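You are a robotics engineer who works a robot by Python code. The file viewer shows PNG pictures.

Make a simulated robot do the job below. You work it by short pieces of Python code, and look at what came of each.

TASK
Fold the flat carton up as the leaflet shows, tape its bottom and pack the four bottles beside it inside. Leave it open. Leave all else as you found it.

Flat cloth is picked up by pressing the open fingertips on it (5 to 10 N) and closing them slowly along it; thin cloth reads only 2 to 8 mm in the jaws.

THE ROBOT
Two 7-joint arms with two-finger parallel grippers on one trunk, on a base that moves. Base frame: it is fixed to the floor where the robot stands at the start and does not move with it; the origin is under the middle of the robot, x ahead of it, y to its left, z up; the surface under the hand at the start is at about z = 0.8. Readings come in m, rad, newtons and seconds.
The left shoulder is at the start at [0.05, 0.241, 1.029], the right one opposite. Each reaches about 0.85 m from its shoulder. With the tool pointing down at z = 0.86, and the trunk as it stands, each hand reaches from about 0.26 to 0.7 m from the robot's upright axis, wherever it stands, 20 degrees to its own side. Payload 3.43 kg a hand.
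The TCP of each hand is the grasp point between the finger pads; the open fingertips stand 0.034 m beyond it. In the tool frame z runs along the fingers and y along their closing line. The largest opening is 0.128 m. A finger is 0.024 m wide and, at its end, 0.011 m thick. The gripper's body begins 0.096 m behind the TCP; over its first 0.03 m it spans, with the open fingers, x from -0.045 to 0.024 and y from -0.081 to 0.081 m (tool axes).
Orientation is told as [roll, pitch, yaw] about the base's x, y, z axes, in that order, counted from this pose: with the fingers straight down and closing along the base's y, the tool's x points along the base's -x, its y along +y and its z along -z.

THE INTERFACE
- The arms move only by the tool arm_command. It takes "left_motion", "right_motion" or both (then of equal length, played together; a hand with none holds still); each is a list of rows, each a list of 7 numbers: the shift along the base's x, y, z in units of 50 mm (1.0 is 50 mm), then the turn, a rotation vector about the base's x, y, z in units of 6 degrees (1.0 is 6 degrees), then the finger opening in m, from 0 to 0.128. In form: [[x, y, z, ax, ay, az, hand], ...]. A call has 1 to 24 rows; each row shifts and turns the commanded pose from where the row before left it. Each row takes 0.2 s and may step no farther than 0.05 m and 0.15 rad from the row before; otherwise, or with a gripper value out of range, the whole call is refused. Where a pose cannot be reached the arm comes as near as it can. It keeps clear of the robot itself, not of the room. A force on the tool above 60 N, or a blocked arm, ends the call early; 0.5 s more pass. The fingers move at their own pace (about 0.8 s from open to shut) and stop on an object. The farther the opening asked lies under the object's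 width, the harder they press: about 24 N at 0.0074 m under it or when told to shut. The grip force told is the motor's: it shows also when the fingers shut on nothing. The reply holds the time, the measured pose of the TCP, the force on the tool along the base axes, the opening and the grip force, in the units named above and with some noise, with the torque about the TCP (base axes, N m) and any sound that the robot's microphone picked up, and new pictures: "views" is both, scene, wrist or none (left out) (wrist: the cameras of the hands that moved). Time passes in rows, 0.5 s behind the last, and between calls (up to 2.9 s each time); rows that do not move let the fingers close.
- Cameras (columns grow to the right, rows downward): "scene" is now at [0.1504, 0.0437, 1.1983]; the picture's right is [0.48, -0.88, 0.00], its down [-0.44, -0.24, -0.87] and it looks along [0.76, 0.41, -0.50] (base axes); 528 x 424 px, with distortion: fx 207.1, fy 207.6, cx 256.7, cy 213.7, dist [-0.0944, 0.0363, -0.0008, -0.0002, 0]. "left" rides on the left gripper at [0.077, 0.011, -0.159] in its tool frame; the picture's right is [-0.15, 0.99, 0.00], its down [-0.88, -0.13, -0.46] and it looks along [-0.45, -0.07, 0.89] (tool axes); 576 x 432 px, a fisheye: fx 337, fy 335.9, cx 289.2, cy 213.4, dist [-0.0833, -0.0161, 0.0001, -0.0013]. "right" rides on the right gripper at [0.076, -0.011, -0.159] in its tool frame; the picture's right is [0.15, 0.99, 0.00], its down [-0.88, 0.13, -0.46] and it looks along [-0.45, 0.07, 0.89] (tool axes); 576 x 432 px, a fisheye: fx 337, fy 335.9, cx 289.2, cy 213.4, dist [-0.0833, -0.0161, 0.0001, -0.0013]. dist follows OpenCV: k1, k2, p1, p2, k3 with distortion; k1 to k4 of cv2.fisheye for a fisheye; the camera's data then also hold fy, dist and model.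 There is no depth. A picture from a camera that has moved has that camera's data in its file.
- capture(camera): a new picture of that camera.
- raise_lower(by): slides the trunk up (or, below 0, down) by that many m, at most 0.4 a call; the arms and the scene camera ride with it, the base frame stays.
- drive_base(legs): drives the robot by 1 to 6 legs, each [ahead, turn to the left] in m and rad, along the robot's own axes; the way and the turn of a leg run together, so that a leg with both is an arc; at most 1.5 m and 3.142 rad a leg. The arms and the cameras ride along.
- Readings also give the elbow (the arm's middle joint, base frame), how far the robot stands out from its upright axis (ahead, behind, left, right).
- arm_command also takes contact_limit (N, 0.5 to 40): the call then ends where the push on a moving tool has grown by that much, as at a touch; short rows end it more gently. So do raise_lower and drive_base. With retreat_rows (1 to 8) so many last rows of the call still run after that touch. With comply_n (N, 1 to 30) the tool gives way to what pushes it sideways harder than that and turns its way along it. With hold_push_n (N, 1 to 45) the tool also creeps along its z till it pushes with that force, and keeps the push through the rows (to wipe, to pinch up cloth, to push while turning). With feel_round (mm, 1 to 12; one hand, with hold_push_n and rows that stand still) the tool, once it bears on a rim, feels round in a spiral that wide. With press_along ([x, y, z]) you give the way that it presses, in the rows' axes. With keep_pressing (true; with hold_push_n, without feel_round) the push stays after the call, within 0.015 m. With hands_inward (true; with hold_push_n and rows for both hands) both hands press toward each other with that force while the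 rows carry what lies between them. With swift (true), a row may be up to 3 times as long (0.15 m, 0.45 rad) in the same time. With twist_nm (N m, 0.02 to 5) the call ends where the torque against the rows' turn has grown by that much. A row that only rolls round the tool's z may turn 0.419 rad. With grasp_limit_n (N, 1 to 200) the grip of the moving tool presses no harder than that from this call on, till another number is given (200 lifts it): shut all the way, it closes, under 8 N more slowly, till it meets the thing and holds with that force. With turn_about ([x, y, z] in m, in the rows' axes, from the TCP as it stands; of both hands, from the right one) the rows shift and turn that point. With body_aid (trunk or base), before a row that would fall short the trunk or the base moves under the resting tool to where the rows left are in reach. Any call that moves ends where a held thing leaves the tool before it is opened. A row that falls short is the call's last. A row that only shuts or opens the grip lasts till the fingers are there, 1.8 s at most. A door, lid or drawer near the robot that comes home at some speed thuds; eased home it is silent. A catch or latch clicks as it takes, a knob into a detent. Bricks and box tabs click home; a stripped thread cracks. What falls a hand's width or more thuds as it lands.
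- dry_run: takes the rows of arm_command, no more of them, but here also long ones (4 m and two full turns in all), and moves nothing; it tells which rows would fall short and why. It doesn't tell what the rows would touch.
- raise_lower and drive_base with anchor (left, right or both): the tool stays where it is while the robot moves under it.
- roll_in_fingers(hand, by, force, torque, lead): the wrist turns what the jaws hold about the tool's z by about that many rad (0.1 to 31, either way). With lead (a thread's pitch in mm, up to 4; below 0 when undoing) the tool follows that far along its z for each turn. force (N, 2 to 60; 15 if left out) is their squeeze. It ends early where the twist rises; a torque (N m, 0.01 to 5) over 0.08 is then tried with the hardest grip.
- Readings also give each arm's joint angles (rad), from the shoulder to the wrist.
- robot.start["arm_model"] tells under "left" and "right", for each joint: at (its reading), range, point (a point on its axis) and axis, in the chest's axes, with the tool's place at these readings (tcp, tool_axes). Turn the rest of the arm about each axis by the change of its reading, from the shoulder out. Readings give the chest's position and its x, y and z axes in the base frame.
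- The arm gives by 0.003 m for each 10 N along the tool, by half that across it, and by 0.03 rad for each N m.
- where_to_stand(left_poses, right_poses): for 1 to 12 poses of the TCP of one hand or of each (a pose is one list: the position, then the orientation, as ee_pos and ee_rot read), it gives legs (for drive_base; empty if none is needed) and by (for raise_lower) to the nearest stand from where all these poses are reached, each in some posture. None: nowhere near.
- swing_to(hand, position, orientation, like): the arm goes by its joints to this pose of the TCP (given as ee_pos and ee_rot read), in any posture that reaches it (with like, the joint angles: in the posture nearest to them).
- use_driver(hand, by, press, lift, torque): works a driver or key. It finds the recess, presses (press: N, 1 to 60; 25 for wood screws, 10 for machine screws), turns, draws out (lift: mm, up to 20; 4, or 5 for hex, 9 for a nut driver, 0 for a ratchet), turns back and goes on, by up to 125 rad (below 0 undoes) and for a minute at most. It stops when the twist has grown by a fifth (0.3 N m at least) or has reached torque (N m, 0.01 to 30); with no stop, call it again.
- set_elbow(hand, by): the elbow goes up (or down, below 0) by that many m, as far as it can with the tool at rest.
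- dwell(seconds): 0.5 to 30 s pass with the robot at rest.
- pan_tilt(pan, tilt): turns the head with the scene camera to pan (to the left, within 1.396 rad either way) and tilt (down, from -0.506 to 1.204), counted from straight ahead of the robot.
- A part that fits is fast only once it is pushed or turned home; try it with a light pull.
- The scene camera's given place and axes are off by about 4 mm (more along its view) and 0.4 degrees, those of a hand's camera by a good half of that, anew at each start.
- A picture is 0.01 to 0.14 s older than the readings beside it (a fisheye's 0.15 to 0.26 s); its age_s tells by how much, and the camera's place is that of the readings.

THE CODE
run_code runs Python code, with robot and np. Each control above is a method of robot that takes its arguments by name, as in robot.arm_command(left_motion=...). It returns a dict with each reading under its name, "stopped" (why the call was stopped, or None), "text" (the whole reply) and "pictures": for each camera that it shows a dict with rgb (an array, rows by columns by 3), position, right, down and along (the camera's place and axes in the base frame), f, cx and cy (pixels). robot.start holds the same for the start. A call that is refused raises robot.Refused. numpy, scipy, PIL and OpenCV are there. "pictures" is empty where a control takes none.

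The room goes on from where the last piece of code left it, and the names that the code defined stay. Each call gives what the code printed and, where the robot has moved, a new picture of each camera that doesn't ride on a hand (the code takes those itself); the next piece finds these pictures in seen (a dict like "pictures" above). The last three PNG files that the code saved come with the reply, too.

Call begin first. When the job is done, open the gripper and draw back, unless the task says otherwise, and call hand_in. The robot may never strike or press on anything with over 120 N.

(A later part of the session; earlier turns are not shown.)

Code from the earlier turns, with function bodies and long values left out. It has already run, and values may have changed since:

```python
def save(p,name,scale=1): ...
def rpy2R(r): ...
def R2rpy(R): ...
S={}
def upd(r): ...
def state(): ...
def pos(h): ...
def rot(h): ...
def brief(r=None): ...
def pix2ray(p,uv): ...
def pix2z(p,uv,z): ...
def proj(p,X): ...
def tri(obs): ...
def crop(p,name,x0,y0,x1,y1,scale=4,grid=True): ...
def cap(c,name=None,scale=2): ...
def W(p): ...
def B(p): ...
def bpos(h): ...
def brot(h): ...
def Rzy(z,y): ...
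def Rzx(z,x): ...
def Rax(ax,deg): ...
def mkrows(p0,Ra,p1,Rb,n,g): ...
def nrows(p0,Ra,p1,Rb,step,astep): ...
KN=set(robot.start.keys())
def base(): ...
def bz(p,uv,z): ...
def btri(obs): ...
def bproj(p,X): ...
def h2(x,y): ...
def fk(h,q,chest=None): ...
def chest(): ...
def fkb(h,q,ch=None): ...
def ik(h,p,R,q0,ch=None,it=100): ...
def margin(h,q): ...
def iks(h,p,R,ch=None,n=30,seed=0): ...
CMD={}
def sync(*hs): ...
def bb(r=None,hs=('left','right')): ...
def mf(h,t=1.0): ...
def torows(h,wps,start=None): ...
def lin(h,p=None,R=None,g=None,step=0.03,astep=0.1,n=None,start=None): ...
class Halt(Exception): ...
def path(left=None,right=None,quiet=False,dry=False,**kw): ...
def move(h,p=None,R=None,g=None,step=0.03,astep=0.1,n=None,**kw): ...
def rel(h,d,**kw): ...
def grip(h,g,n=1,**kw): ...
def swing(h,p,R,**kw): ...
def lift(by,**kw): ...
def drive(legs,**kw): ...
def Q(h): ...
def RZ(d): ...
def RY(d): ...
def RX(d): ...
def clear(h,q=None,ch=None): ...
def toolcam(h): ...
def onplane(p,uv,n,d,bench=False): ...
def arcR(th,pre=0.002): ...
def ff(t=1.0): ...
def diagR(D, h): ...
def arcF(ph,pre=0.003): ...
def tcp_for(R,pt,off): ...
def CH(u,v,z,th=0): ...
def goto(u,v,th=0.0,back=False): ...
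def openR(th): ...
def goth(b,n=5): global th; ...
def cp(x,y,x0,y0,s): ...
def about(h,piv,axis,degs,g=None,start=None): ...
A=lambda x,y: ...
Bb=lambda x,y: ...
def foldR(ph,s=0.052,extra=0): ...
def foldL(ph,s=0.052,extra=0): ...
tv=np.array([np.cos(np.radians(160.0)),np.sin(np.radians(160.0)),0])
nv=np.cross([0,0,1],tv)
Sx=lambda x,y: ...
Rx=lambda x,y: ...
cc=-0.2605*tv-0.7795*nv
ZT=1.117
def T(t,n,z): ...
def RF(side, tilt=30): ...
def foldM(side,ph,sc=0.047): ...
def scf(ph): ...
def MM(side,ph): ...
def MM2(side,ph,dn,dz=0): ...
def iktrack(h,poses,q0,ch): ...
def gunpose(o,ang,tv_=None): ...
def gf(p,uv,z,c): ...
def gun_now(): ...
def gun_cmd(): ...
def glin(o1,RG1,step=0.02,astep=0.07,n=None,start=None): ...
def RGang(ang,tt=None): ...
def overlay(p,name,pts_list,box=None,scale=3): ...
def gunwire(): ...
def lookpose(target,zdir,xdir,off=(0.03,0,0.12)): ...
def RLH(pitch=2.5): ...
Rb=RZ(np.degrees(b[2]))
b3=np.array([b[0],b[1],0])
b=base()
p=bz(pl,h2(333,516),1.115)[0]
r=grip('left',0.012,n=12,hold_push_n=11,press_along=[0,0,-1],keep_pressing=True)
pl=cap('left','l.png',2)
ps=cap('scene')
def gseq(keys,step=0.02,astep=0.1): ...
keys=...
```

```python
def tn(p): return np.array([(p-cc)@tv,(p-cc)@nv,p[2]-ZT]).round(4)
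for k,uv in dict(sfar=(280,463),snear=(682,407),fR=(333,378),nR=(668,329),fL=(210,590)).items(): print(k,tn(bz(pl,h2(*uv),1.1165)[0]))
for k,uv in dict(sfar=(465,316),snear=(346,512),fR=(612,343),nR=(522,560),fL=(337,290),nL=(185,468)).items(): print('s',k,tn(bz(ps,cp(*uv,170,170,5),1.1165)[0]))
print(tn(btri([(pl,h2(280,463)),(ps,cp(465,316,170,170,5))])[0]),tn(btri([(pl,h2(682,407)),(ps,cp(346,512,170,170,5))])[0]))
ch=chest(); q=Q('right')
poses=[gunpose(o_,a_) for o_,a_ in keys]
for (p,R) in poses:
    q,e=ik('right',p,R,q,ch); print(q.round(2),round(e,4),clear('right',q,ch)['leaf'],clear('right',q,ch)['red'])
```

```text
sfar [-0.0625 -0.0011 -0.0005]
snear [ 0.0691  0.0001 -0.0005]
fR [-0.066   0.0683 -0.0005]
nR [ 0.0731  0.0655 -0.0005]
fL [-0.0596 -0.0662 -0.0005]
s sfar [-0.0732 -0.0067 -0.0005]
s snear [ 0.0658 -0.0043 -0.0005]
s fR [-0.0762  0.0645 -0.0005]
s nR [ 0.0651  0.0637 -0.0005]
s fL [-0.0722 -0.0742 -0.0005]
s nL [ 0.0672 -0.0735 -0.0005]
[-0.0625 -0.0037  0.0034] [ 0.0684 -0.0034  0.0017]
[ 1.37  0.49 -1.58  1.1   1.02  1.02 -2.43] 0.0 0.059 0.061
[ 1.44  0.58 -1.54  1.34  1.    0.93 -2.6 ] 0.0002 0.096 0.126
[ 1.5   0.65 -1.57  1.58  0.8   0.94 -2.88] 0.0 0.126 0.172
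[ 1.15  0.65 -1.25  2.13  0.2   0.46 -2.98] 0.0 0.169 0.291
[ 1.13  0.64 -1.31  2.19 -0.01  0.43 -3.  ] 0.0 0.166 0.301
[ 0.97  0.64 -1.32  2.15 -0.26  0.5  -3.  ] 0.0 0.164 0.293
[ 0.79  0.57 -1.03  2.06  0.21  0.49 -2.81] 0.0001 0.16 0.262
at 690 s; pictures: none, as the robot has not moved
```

```python
cc=cc+nv*(-0.003)+tv*0.0025   # centre on the seam; walls at t=+-0.0715
def gmove(t,z,ang,n_=0.0,step=0.004,astep=0.04,n=None,**kw):
    kw.setdefault('quiet',True)
    return path(right=glin(T(t,n_,z),RGang(ang),step,astep,n),**kw)
F0=np.array([0,0,-4.22])
def rep(tag='',t=0.5):
    r=upd(robot.dwell(seconds=t)); fr=B(r['right_mean force'])-F0; fl=B(r['left_mean force']); o,RG=gun_now()
    c=lambda f:np.array([f@tv,f@nv,f[2]]).round(1)
    extra=[l for l in r['text'].split('\n') if l.split(':')[0] not in KN and not l.startswith('at ') and 'mean force' not in l and 'still pressing' not in l and 'joints allow' not in l]
    print(tag,'cmd',tn(gun_cmd()[0]),'roller',tn(o),'ang',round(np.degrees(np.arctan2(RG[:,0]@tv,RG[2,0])),1),'Fgun',c(fr),'Fleft',c(fl),'L',tn(bpos('left')),'w',S['right_grip_width'],*extra)
    return c(fr)
gmove(-0.115,0.02,-35,step=0.015,astep=0.06)
gmove(-0.105,-0.05,-35,step=0.01); rep(); print(clear('right'),Q('right'))
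pl=cap('left'); overlay(pl,'l1.png',gunwire(),(0,100,280,330),4)
r=gmove(-0.078,-0.05,-35,step=0.001,contact_limit=2); rep()
pl=cap('left','l.png',2)
```

```text
cmd [-0.105  0.    -0.05 ] roller [-0.1058  0.0036 -0.0495] ang -34.7 Fgun [ 0.  -0.2 -0. ] Fleft [ 0.4  0.1 10.8] L [ 0.0363 -0.0143  0.0131] w 0.0216
{'leaf': 0.061, 'red': 0.067, 'blue': 0.258, 'green': 0.327, 'yellow': 0.305, 'tab': 0.263} [ 1.381  0.503 -1.585  1.148  1.045  1.005 -2.466]
R p [0.6353 0.5945 1.2704] z [0.29 0.68 0.67] x [-0.18 -0.65  0.74] F [ 1.9 -0.6 -5. ] T [-0.12 -0.19  0.05] w 0.0216 gf 23.9
STOPPED stopped in row 22 (right hand): the force on the tool changed by as much as was asked; the commanded pose now lies on the row's line, as far along as the tool got
  > left_still pressing with: 11
 cmd [-0.0888  0.0029 -0.0506] roller [-0.0887  0.0025 -0.0504] ang -34.3 Fgun [-1.1 -0.1 -0.1] Fleft [ 0.9 -0.6 10.9] L [ 0.0364 -0.0143  0.0131] w 0.0216
at 699 s; pictures: scene, l1.png, l.png
```

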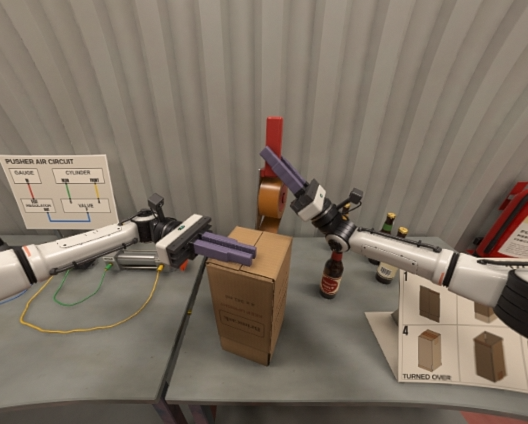

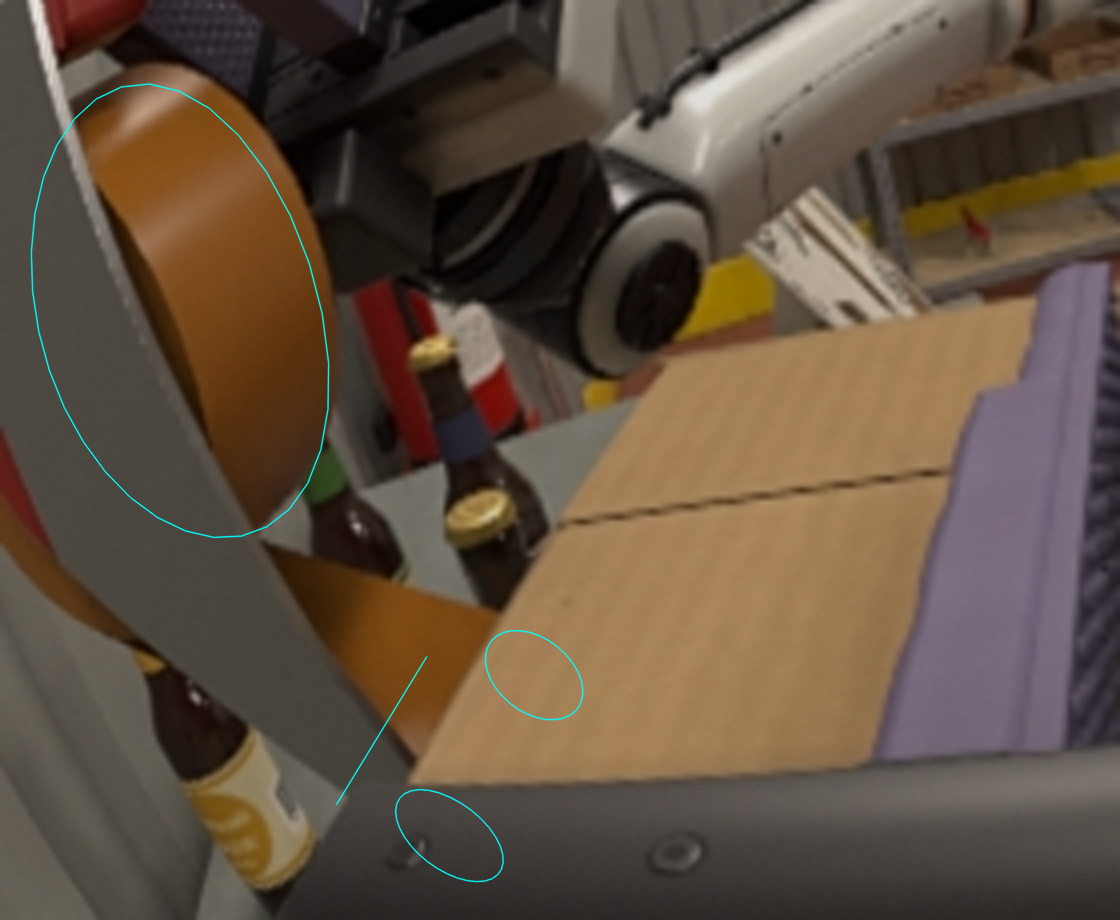

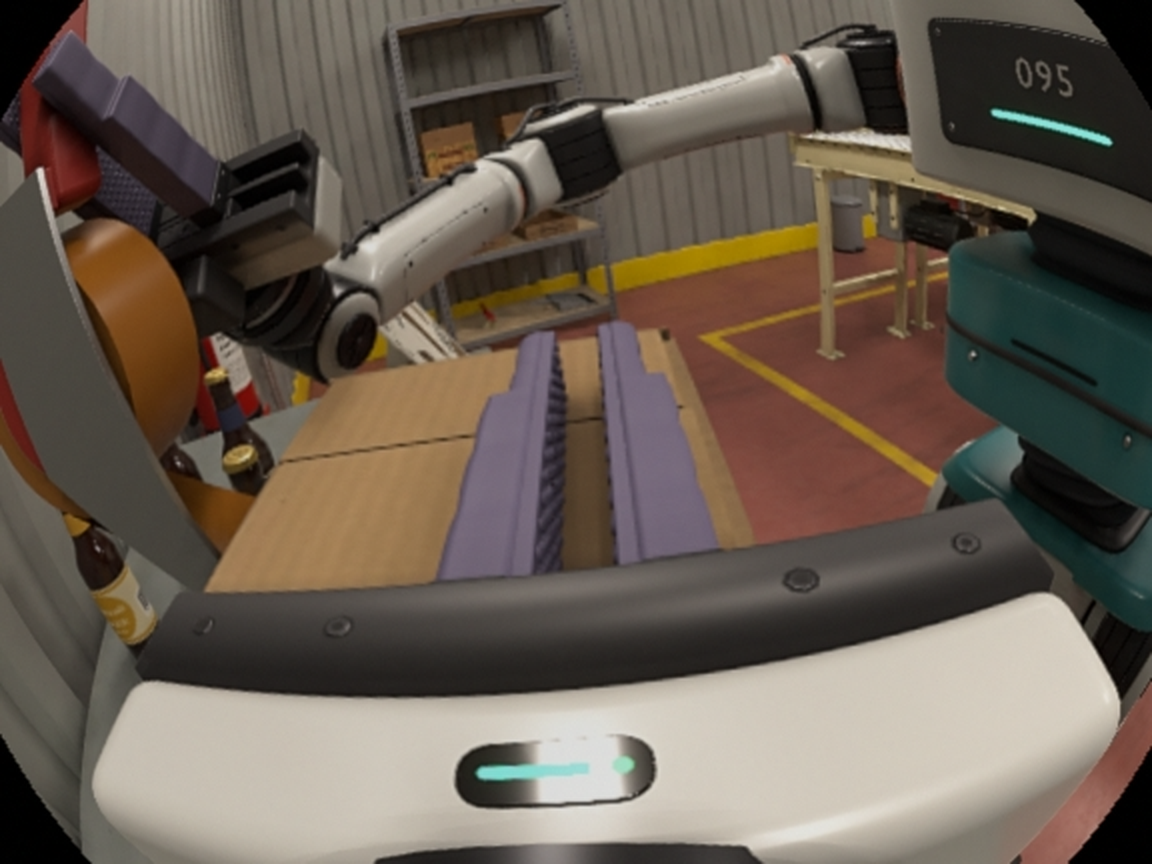

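```python
gmove(-0.0895,-0.05,-35,n_=0.0); rep()
for t in(-0.086,-0.082,-0.078,-0.075):
    gmove(t,-0.05,-35,step=0.001); f=rep()
    if f[0]<-5.5: break
tpress=t
for z in(-0.045,-0.04,-0.03):
    gmove(tpress,z,-35,step=0.002); f=rep()
pl=cap('left','l.png',2)
```

```text
cmd [-0.0895 -0.     -0.05  ] roller [-0.0897 -0.0017 -0.0493] ang -35.0 Fgun [-2.4 -0.2 -0.2] Fleft [ 1.4 -0.4 10.7] L [ 0.0365 -0.0143  0.0131] w 0.0217
 cmd [-0.086  0.    -0.05 ] roller [-0.0871 -0.0032 -0.0493] ang -34.6 Fgun [-3.4 -0.5 -0.1] Fleft [ 1.7 -0.3 10.8] L [ 0.038  -0.0158  0.0124] w 0.0217
 cmd [-0.082 -0.    -0.05 ] roller [-0.0856  0.0001 -0.051 ] ang -33.9 Fgun [-5.5 -0.6  0.1] Fleft [ 3.   0.  11.6] L [ 0.0384 -0.0158  0.0125] w 0.0217
 cmd [-0.078  0.    -0.05 ] roller [-0.0825 -0.0002 -0.0494] ang -33.6 Fgun [-6.5  0.7  0.8] Fleft [ 3.2 -0.3 11.4] L [ 0.0375 -0.0158  0.0134] w 0.0224
 cmd [-0.078  0.    -0.045] roller [-0.0825  0.0003 -0.0457] ang -33.8 Fgun [-5.7 -0.  -0.3] Fleft [ 3.4 -0.1 11.6] L [ 0.0376 -0.0157  0.0134] w 0.0225
 cmd [-0.078  0.    -0.04 ] roller [-0.0824  0.0003 -0.0422] ang -33.8 Fgun [-5.6  0.2 -0.4] Fleft [ 3.6  0.1 11.7] L [ 0.0375 -0.0158  0.0134] w 0.0225
 cmd [-0.078  0.    -0.03 ] roller [-0.0813 -0.0007 -0.0309] ang -33.9 Fgun [-5.   0.1 -0.5] Fleft [ 3.4  0.2 11.6] L [ 0.0376 -0.0157  0.0134] w 0.0225
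at 709 s; pictures: scene, l.png
```

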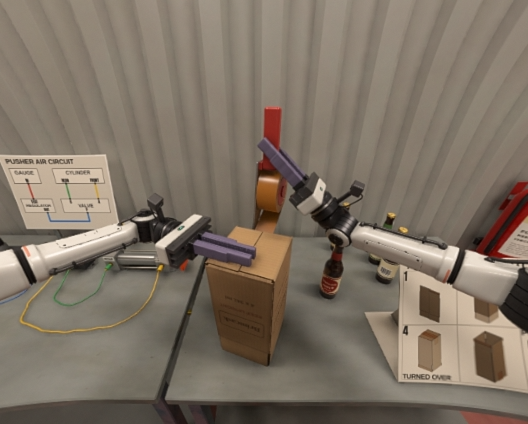

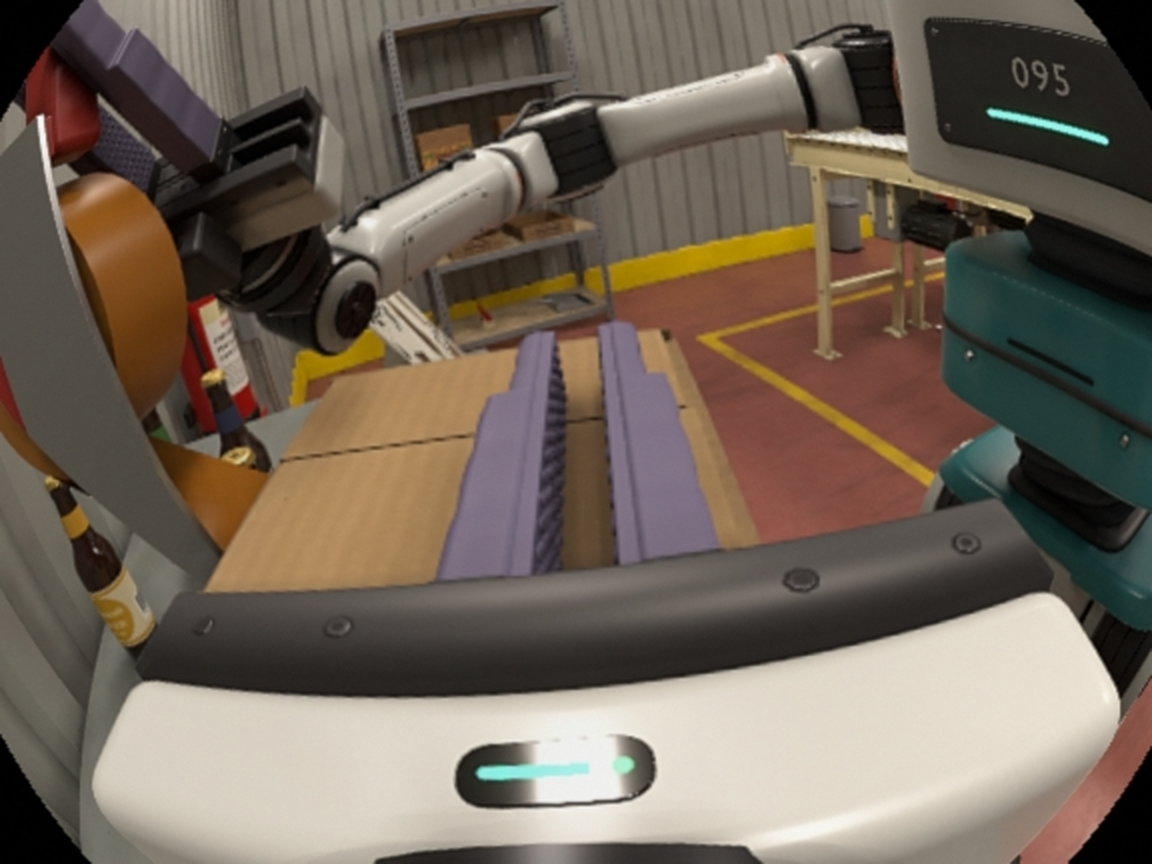

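```python
gmove(-0.0785,-0.012,-35,step=0.002); rep()
gmove(-0.0795,-0.004,-35,step=0.002); rep()
def corner1(ps_,N=4.5):
    r=np.radians(ps_); return (-0.0765-0.012*np.cos(r)+0.0017*N*np.cos(r),-0.002+0.012*np.sin(r)-0.0006*N*np.sin(r))
for a_,ang in((20,-34),(45,-32),(70,-30),(90,-28)):
    t,z=corner1(a_); gmove(t,z,ang,step=0.001); rep(str(a_))
gmove(-0.066,0.008,-22,step=0.002); f=rep()
pl=cap('left','l.png',2); ps=cap('scene'); crop(ps,'s.png',190,170,330,300,7)
```

```text
cmd [-0.0785  0.     -0.012 ] roller [-0.0809 -0.0001 -0.0125] ang -33.9 Fgun [-5.3 -0.1 -0.5] Fleft [ 3.8 -0.2 11.6] L [ 0.0377 -0.0157  0.0134] w 0.0225
 cmd [-0.0795 -0.     -0.004 ] roller [-0.0816 -0.0004 -0.0044] ang -34.4 Fgun [-3.9 -0.1  0.7] Fleft [ 2.5 -0.2 11.4] L [ 0.0373 -0.0157  0.0134] w 0.0225
20 cmd [-0.0806  0.      0.0012] roller [-0.0784 -0.001   0.0027] ang -34.1 Fgun [-2.9 -0.1  2.2] Fleft [ 0.9  0.  10.9] L [ 0.037  -0.016   0.0122] w 0.022
45 cmd [-0.0796 -0.      0.0046] roller [-0.0779  0.0002  0.0052] ang -32.1 Fgun [-2.5 -0.1  2.5] Fleft [ 0.3  0.2 10.8] L [ 0.0367 -0.0161  0.0121] w 0.022
70 cmd [-0.078  -0.      0.0067] roller [-0.0753 -0.001   0.0083] ang -30.7 Fgun [-0.3 -0.3  1.7] Fleft [-1.   0.5 10.8] L [ 0.0373 -0.0159  0.0115] w 0.022
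90 cmd [-0.0765 -0.      0.0073] roller [-0.076  -0.0012  0.0072] ang -28.2 Fgun [-2.4 -0.1  3.2] Fleft [-0.5  0.5 11.3] L [ 0.0376 -0.0159  0.0115] w 0.022
 cmd [-0.066  0.     0.008] roller [-0.0597  0.0004  0.008 ] ang -23.1 Fgun [-0.5 -0.5  3.8] Fleft [-1.7  0.3 10. ] L [ 0.0375 -0.0161  0.0114] w 0.0219
at 723 s; pictures: scene, l.png, s.png
```

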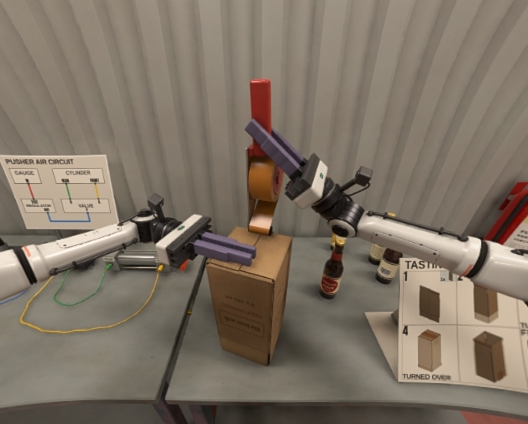

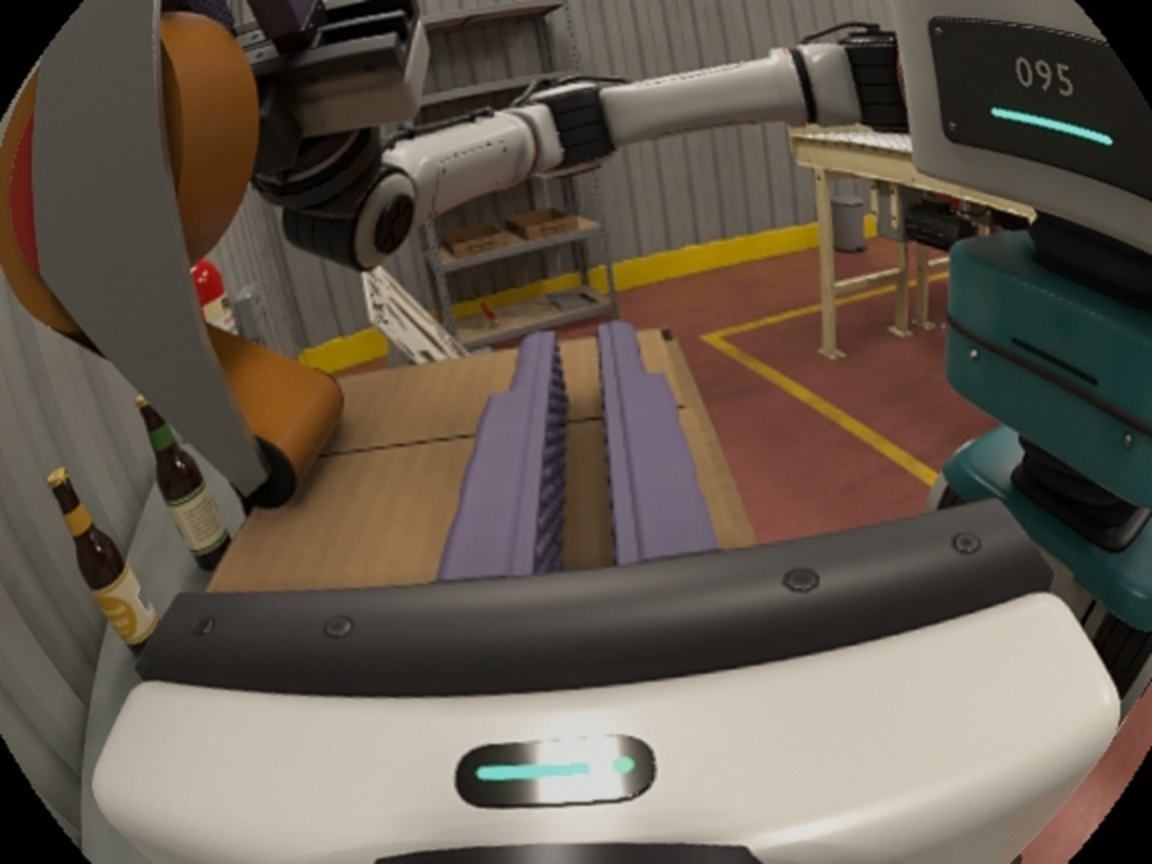

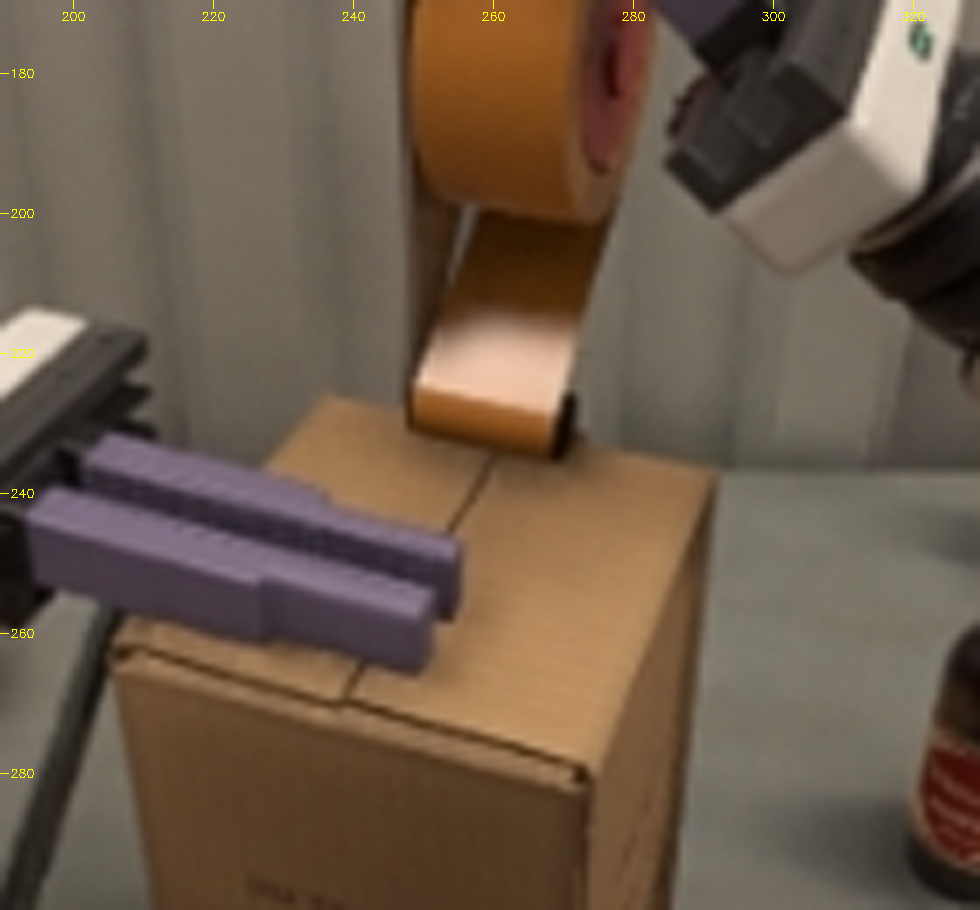

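```python
gmove(-0.066,0.006,-18,step=0.001); rep()
zz=0.006
for t,ang in((-0.055,-12),(-0.045,-8),(-0.035,-5),(-0.025,-2)):
    gmove(t,zz,ang,step=0.002); f=rep()
    zz+=np.clip((f[2]-7.5)*0.0004,-0.0015,0.0015)
pl=cap('left'); crop(pl,'l.png',60,120,300,300,5); ps=cap('scene'); crop(ps,'s.png',190,170,330,300,7)
```

```text
cmd [-0.066  0.     0.006] roller [-0.0611 -0.0016  0.0082] ang -18.6 Fgun [0.3 0.3 7.9] Fleft [-1.5 -0.4 10.2] L [ 0.0378 -0.016   0.0115] w 0.0219
 cmd [-0.055 -0.     0.006] roller [-0.0521 -0.0027  0.008 ] ang -12.3 Fgun [0.2 0.2 8.1] Fleft [-1.1  0.1 10.5] L [ 0.038  -0.016   0.0114] w 0.0219
 cmd [-0.045   0.      0.0062] roller [-0.042  -0.0001  0.0078] ang -8.2 Fgun [-0.5 -0.   7. ] Fleft [-0.2  0.   9.8] L [ 0.038  -0.016   0.0114] w 0.0219
 cmd [-0.035 -0.     0.006] roller [-0.032  -0.0007  0.0092] ang -4.9 Fgun [-0.   0.   7.1] Fleft [-0.  -0.2 10.5] L [ 0.0369 -0.0157  0.0128] w 0.0219
 cmd [-0.025  -0.      0.0059] roller [-0.0253 -0.0002  0.0089] ang -1.7 Fgun [-0.7 -0.   7.6] Fleft [-0.1 -0.8 10.7] L [ 0.0369 -0.0156  0.0128] w 0.022
at 732 s; pictures: scene, l.png, s.png
```

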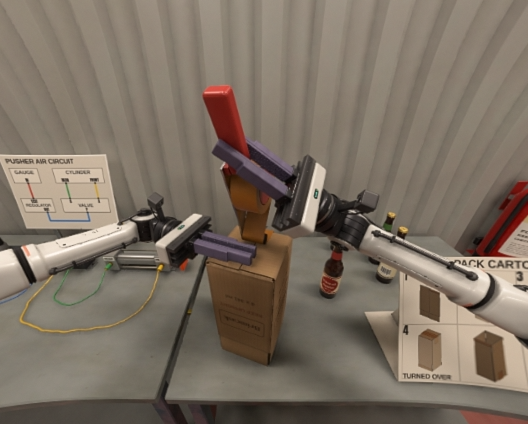

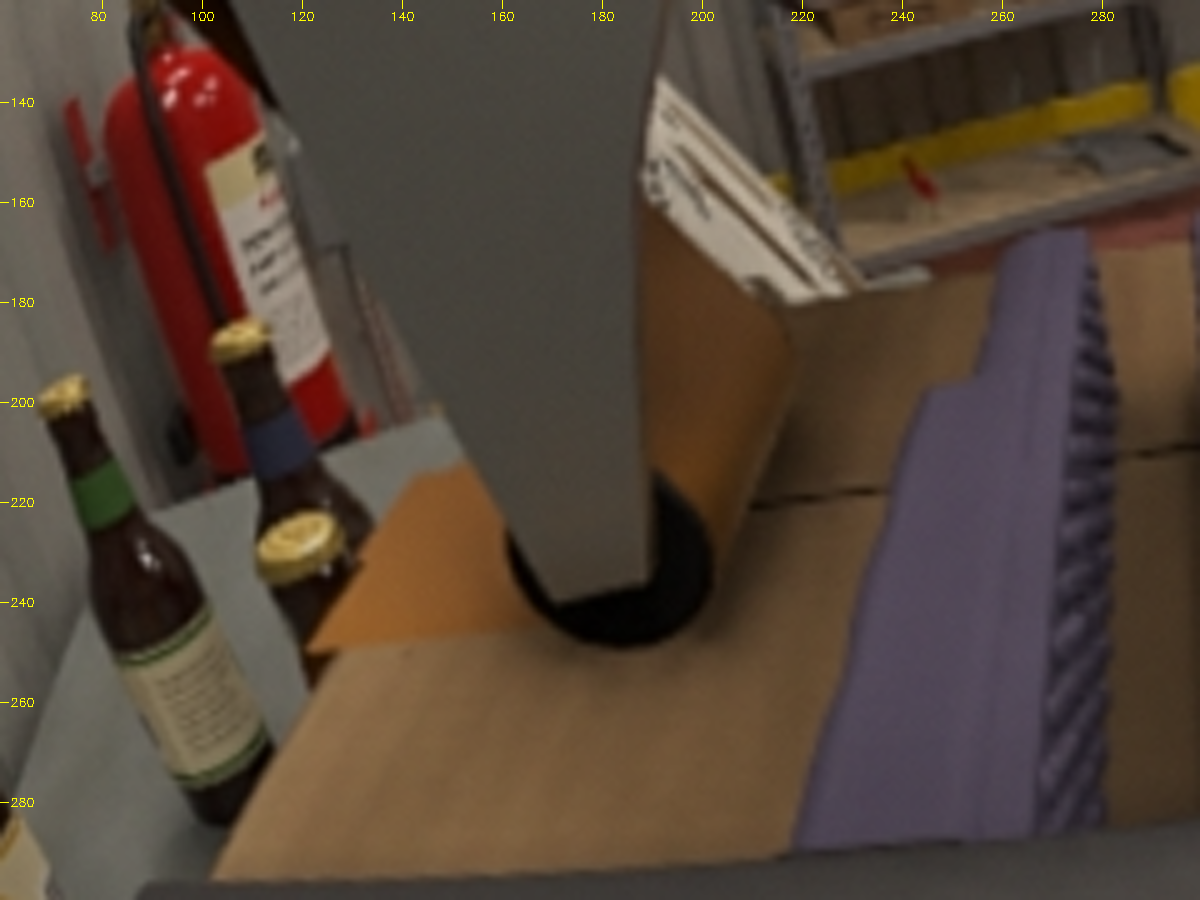

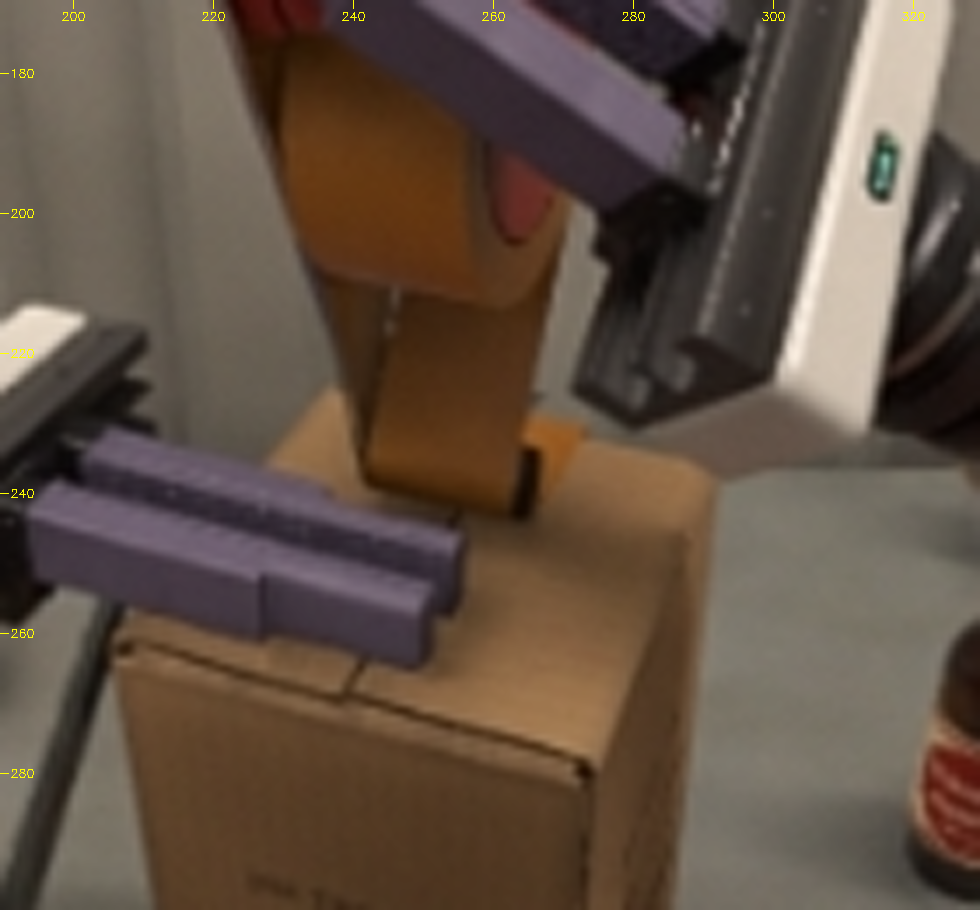

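```python
sync('left'); LP=CMD['left'][0].copy()
move('left',LP+[0,0,0.006],RLH(2.5),step=0.002,quiet=True); rep('lifted')
move('left',T(0.025,-0.074,0.018),RLH(3),step=0.008,quiet=True); rep('slid')
r=grip('left',0.012,n=12,hold_push_n=9,press_along=[0,0,-1],keep_pressing=True,quiet=True); rep('press')
pl=cap('left','l.png',2); ps=cap('scene'); crop(ps,'s.png',170,170,350,380,5)
w=gseq([(T(0.07,0,0.007),15),(T(0.085,0,0),25),(T(0.085,0,-0.05),32),(T(0.085,0,-0.05),0)])
path(right=w,dry=True); print(Q('right'))
```

```text
lifted cmd [-0.025  -0.      0.0059] roller [-0.025  -0.0001  0.009 ] ang -1.8 Fgun [-0.3  0.3  8.2] Fleft [-0.1 -0.1  3.2] L [ 0.0365 -0.0161  0.013 ] w 0.022
slid cmd [-0.025  -0.      0.0059] roller [-0.0246 -0.0001  0.009 ] ang -1.8 Fgun [-0.2  0.1  8.2] Fleft [-0.6 -0.3  3.9] L [ 0.0256 -0.0723  0.0127] w 0.022
press cmd [-0.025  -0.      0.0059] roller [-0.0242  0.      0.0089] ang -1.9 Fgun [-0.6 -0.2  8.3] Fleft [-0.1  0.5  8.3] L [ 0.0258 -0.0724  0.0123] w 0.022
every row is in reach
[ 1.192  0.618 -1.173  1.724  0.496  0.686 -2.724]
at 740 s; pictures: scene, l.png, s.png
```

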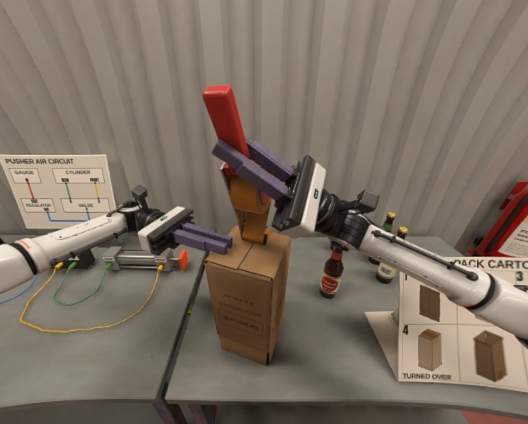

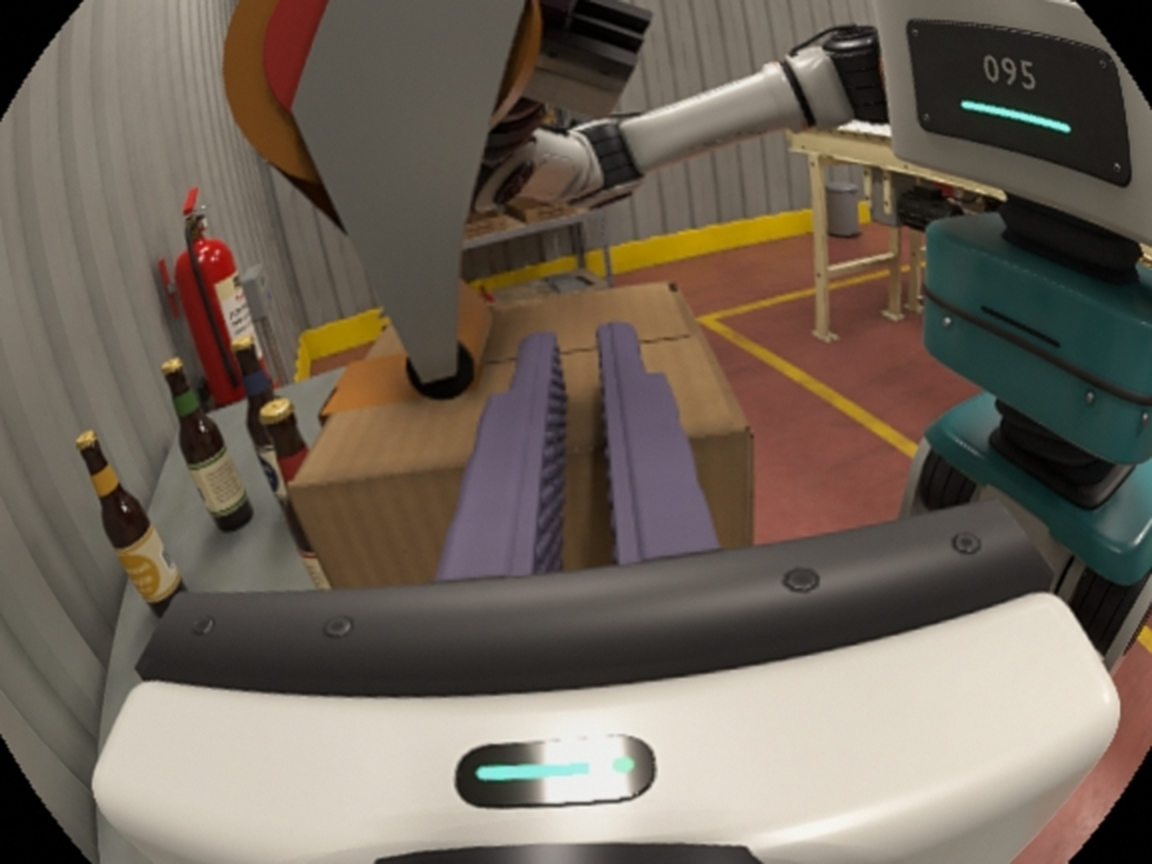

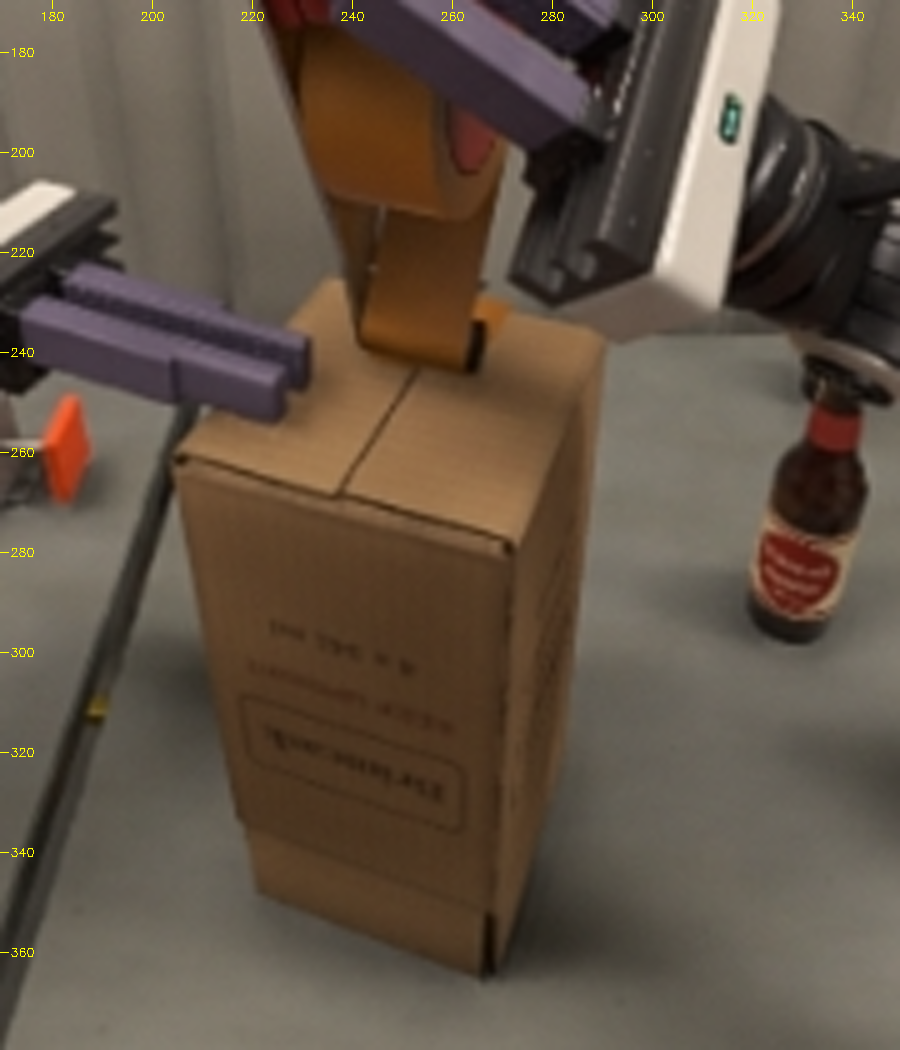

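```python
zz=0.006
for t,ang in((-0.01,1),(0.005,4),(0.02,7),(0.035,10),(0.05,13),(0.06,16)):
    gmove(t,zz,ang,n_=-0.001,step=0.003); f=rep()
    zz+=np.clip((f[2]-7.5)*0.0004,-0.0015,0.0015)
    if abs(f[1])>4 or abs(f[0])>4: break
pl=cap('left','l.png',2); ps=cap('scene'); crop(ps,'s.png',170,170,350,380,5); print(Q('right'))
```

```text
cmd [-0.01  -0.001  0.006] roller [-0.0098 -0.0008  0.0088] ang 1.3 Fgun [-1.   0.1  7.9] Fleft [0.4 0.2 9. ] L [ 0.0251 -0.0735  0.0127] w 0.022
 cmd [ 0.005  -0.001   0.0062] roller [ 0.0055 -0.0029  0.008 ] ang 4.4 Fgun [-0.2 -0.1  9. ] Fleft [-0.2  0.3  8.1] L [ 0.025  -0.0734  0.0127] w 0.022
 cmd [ 0.02   -0.001   0.0068] roller [ 0.0215 -0.0022  0.009 ] ang 7.4 Fgun [-0.9  0.3  8.1] Fleft [-0.5 -0.   8.4] L [ 0.0249 -0.0735  0.0127] w 0.022
 cmd [ 0.035 -0.001  0.007] roller [ 0.036  -0.004   0.0092] ang 10.4 Fgun [-0.1  0.1  8.6] Fleft [-0.3  0.1  8.6] L [ 0.0249 -0.0735  0.0127] w 0.022
 cmd [ 0.05   -0.001   0.0074] roller [ 0.0502 -0.0011  0.0095] ang 13.4 Fgun [-0.7 -0.2  7.7] Fleft [0.1 0.  8.7] L [ 0.0249 -0.0735  0.0127] w 0.022
 cmd [ 0.06   -0.001   0.0075] roller [ 0.0596 -0.0025  0.0097] ang 16.6 Fgun [-0.6 -0.4  7. ] Fleft [-0.1 -0.1  8.3] L [ 0.0249 -0.0736  0.0127] w 0.022
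[ 0.979  0.564 -1.025  2.07  -0.061  0.459 -2.628]
at 752 s; pictures: scene, l.png, s.png
```

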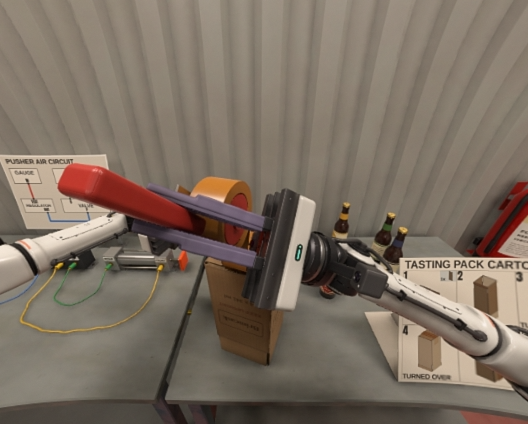

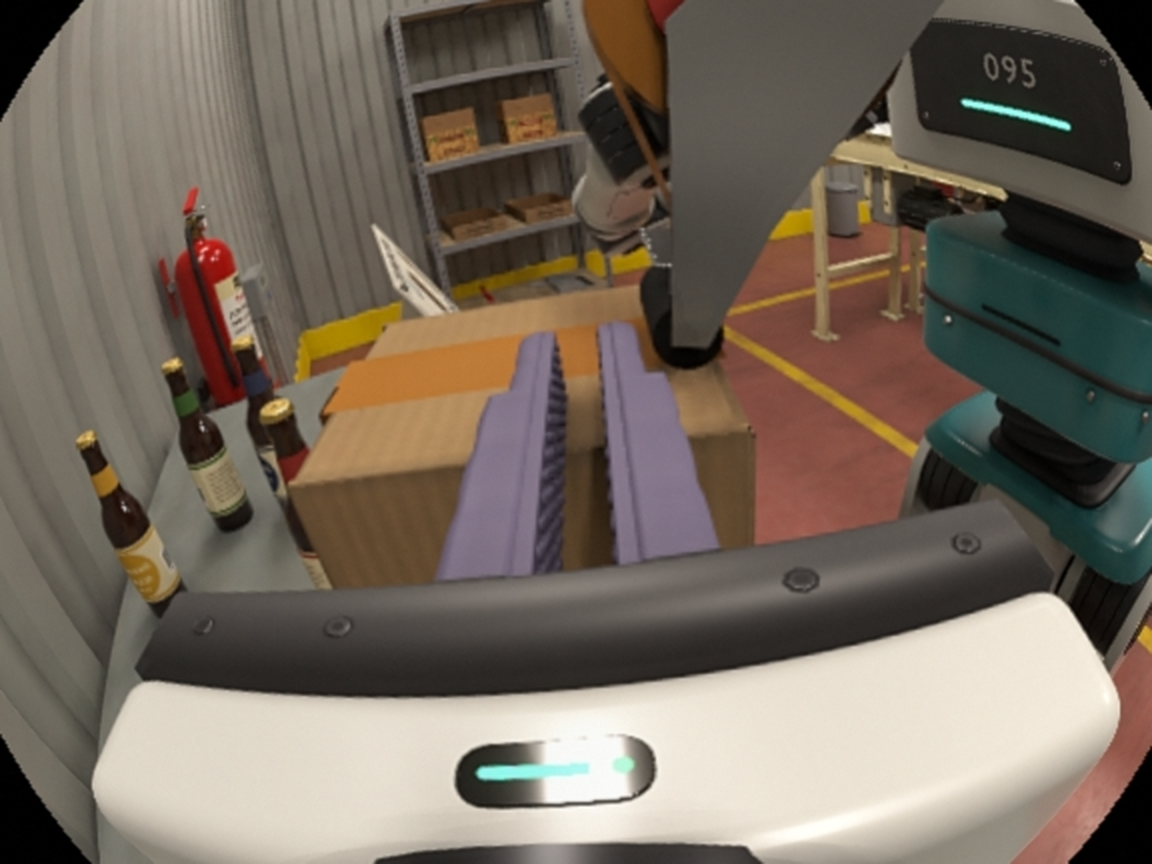

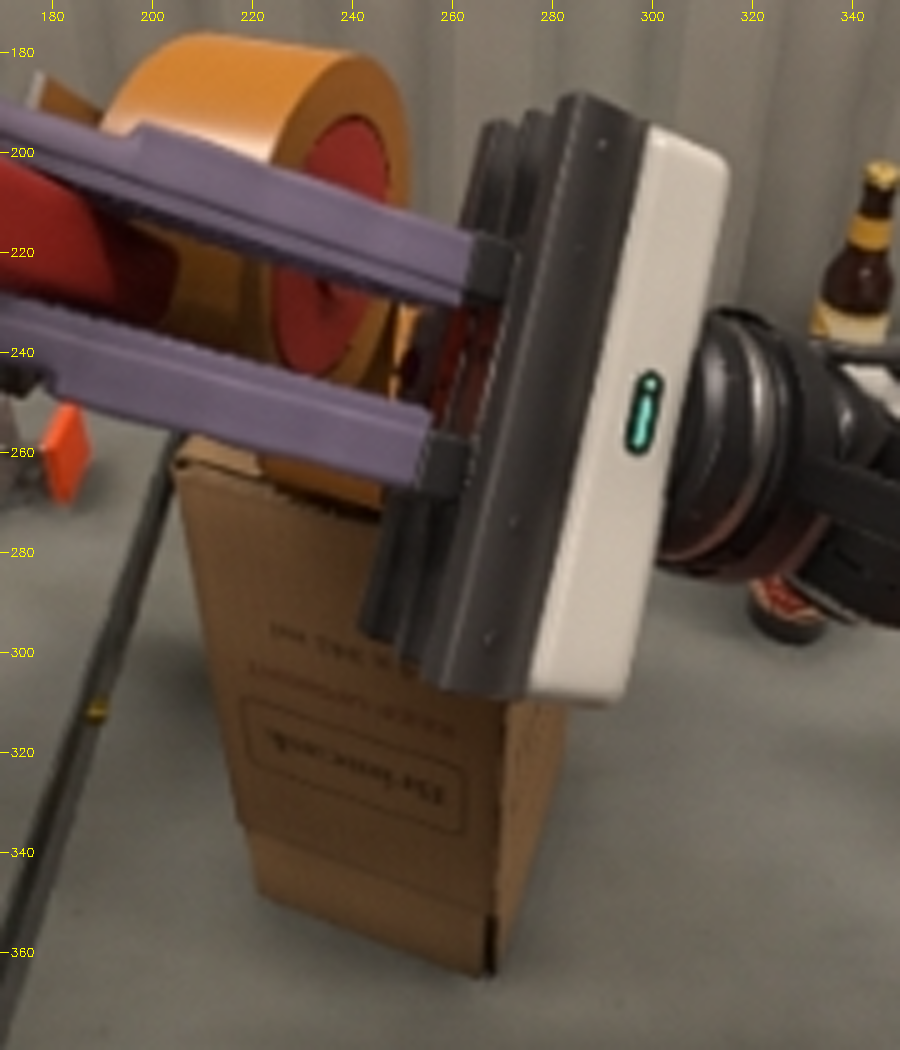

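```python
print('roller',tn(onplane(pl,h2(689,335),nv,nv@cc-0.026,True)),'corner',tn(onplane(pl,h2(752,433),nv,nv@cc-0.069,True)),'far corner',tn(onplane(pl,h2(291,486),nv,nv@cc-0.069,True)))
gmove(0.066,0.0078,24,n_=-0.001,step=0.002); rep()
TC=0.0715
def corner2(ps_,N=4.5):
    r=np.radians(ps_); return (TC+0.012*np.sin(r)-0.0015*N*np.sin(r)+0.0005,-0.003+0.012*np.cos(r)-0.0004*N*np.cos(r))
for a_,ang in((0,28),(25,31),(50,34),(75,37),(90,39)):
    t,z=corner2(a_); gmove(t,z,ang,n_=-0.001,step=0.001); f=rep(str(a_))
    if np.abs(f).max()>9: break
pl=cap('left','l.png',2); print(Q('right'))
```

```text
roller [ 0.0636 -0.026   0.0104] corner [ 0.0743 -0.069  -0.0036] far corner [-0.0669 -0.069  -0.002 ]
 cmd [ 0.066  -0.001   0.0078] roller [ 0.067  -0.0016  0.009 ] ang 23.9 Fgun [-0.1  0.3  5.3] Fleft [0.1 0.2 8.6] L [ 0.0249 -0.0738  0.0127] w 0.022
0 cmd [ 0.072  -0.001   0.0072] roller [ 0.0747 -0.0022  0.0047] ang 26.5 Fgun [1.6 0.6 1.9] Fleft [-0.1  0.1  8.8] L [ 0.025  -0.0737  0.0127] w 0.0219
25 cmd [ 0.0742 -0.001   0.0062] roller [ 0.0762 -0.0017  0.0039] ang 30.2 Fgun [ 0.2 -0.1  0.5] Fleft [-0.   0.2  9.1] L [ 0.025  -0.0719  0.013 ] w 0.0219
50 cmd [ 0.076  -0.001   0.0036] roller [ 0.078  -0.0014  0.0027] ang 33.4 Fgun [ 1.7 -0.1  2.5] Fleft [ 0.1 -0.1  8.8] L [ 0.0251 -0.0718  0.013 ] w 0.0219
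75 cmd [ 0.0771 -0.001  -0.0004] roller [ 0.0812 -0.0023 -0.0041] ang 35.5 Fgun [3.2 0.4 1.3] Fleft [-0.1  0.2  8.3] L [ 0.0252 -0.0717  0.013 ] w 0.0219
90 cmd [ 0.0772 -0.001  -0.003 ] roller [ 0.0805 -0.0027 -0.0078] ang 37.6 Fgun [ 2.3  0.7 -0. ] Fleft [-0.1  0.4  8.7] L [ 0.0252 -0.0717  0.013 ] w 0.0219
[ 0.962  0.576 -1.138  2.169 -0.461  0.483 -2.637]
at 762 s; pictures: scene, l.png
```

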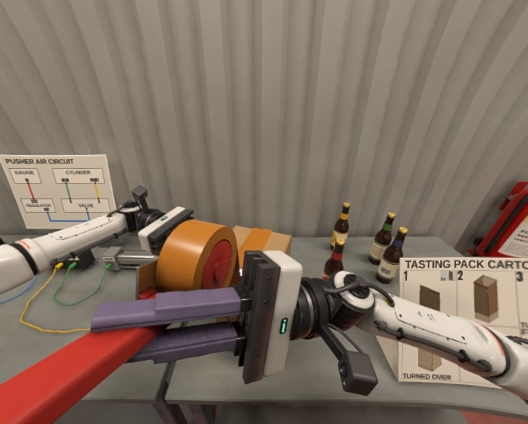

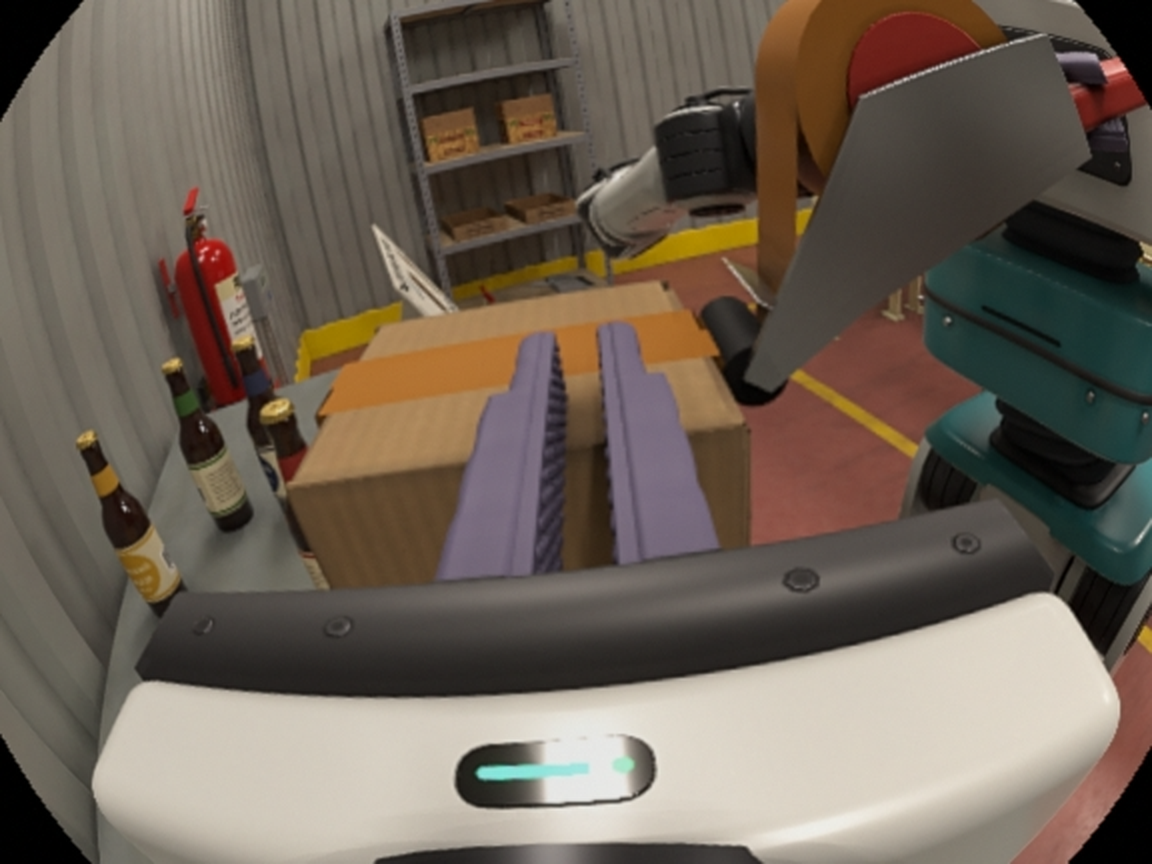

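```python
import inspect
rep('now')
ps=cap('scene','s.png'); pr=cap('right','r.png'); pl=cap('left','l.png')
```

```text
now cmd [ 0.0772 -0.001  -0.003 ] roller [ 0.0805 -0.0027 -0.0078] ang 37.6 Fgun [ 3.2  0.3 -0.1] Fleft [ 0.1 -0.1  8.9] L [ 0.0252 -0.0717  0.013 ] w 0.0219
at 763 s; pictures: scene, s.png, r.png, l.png
```

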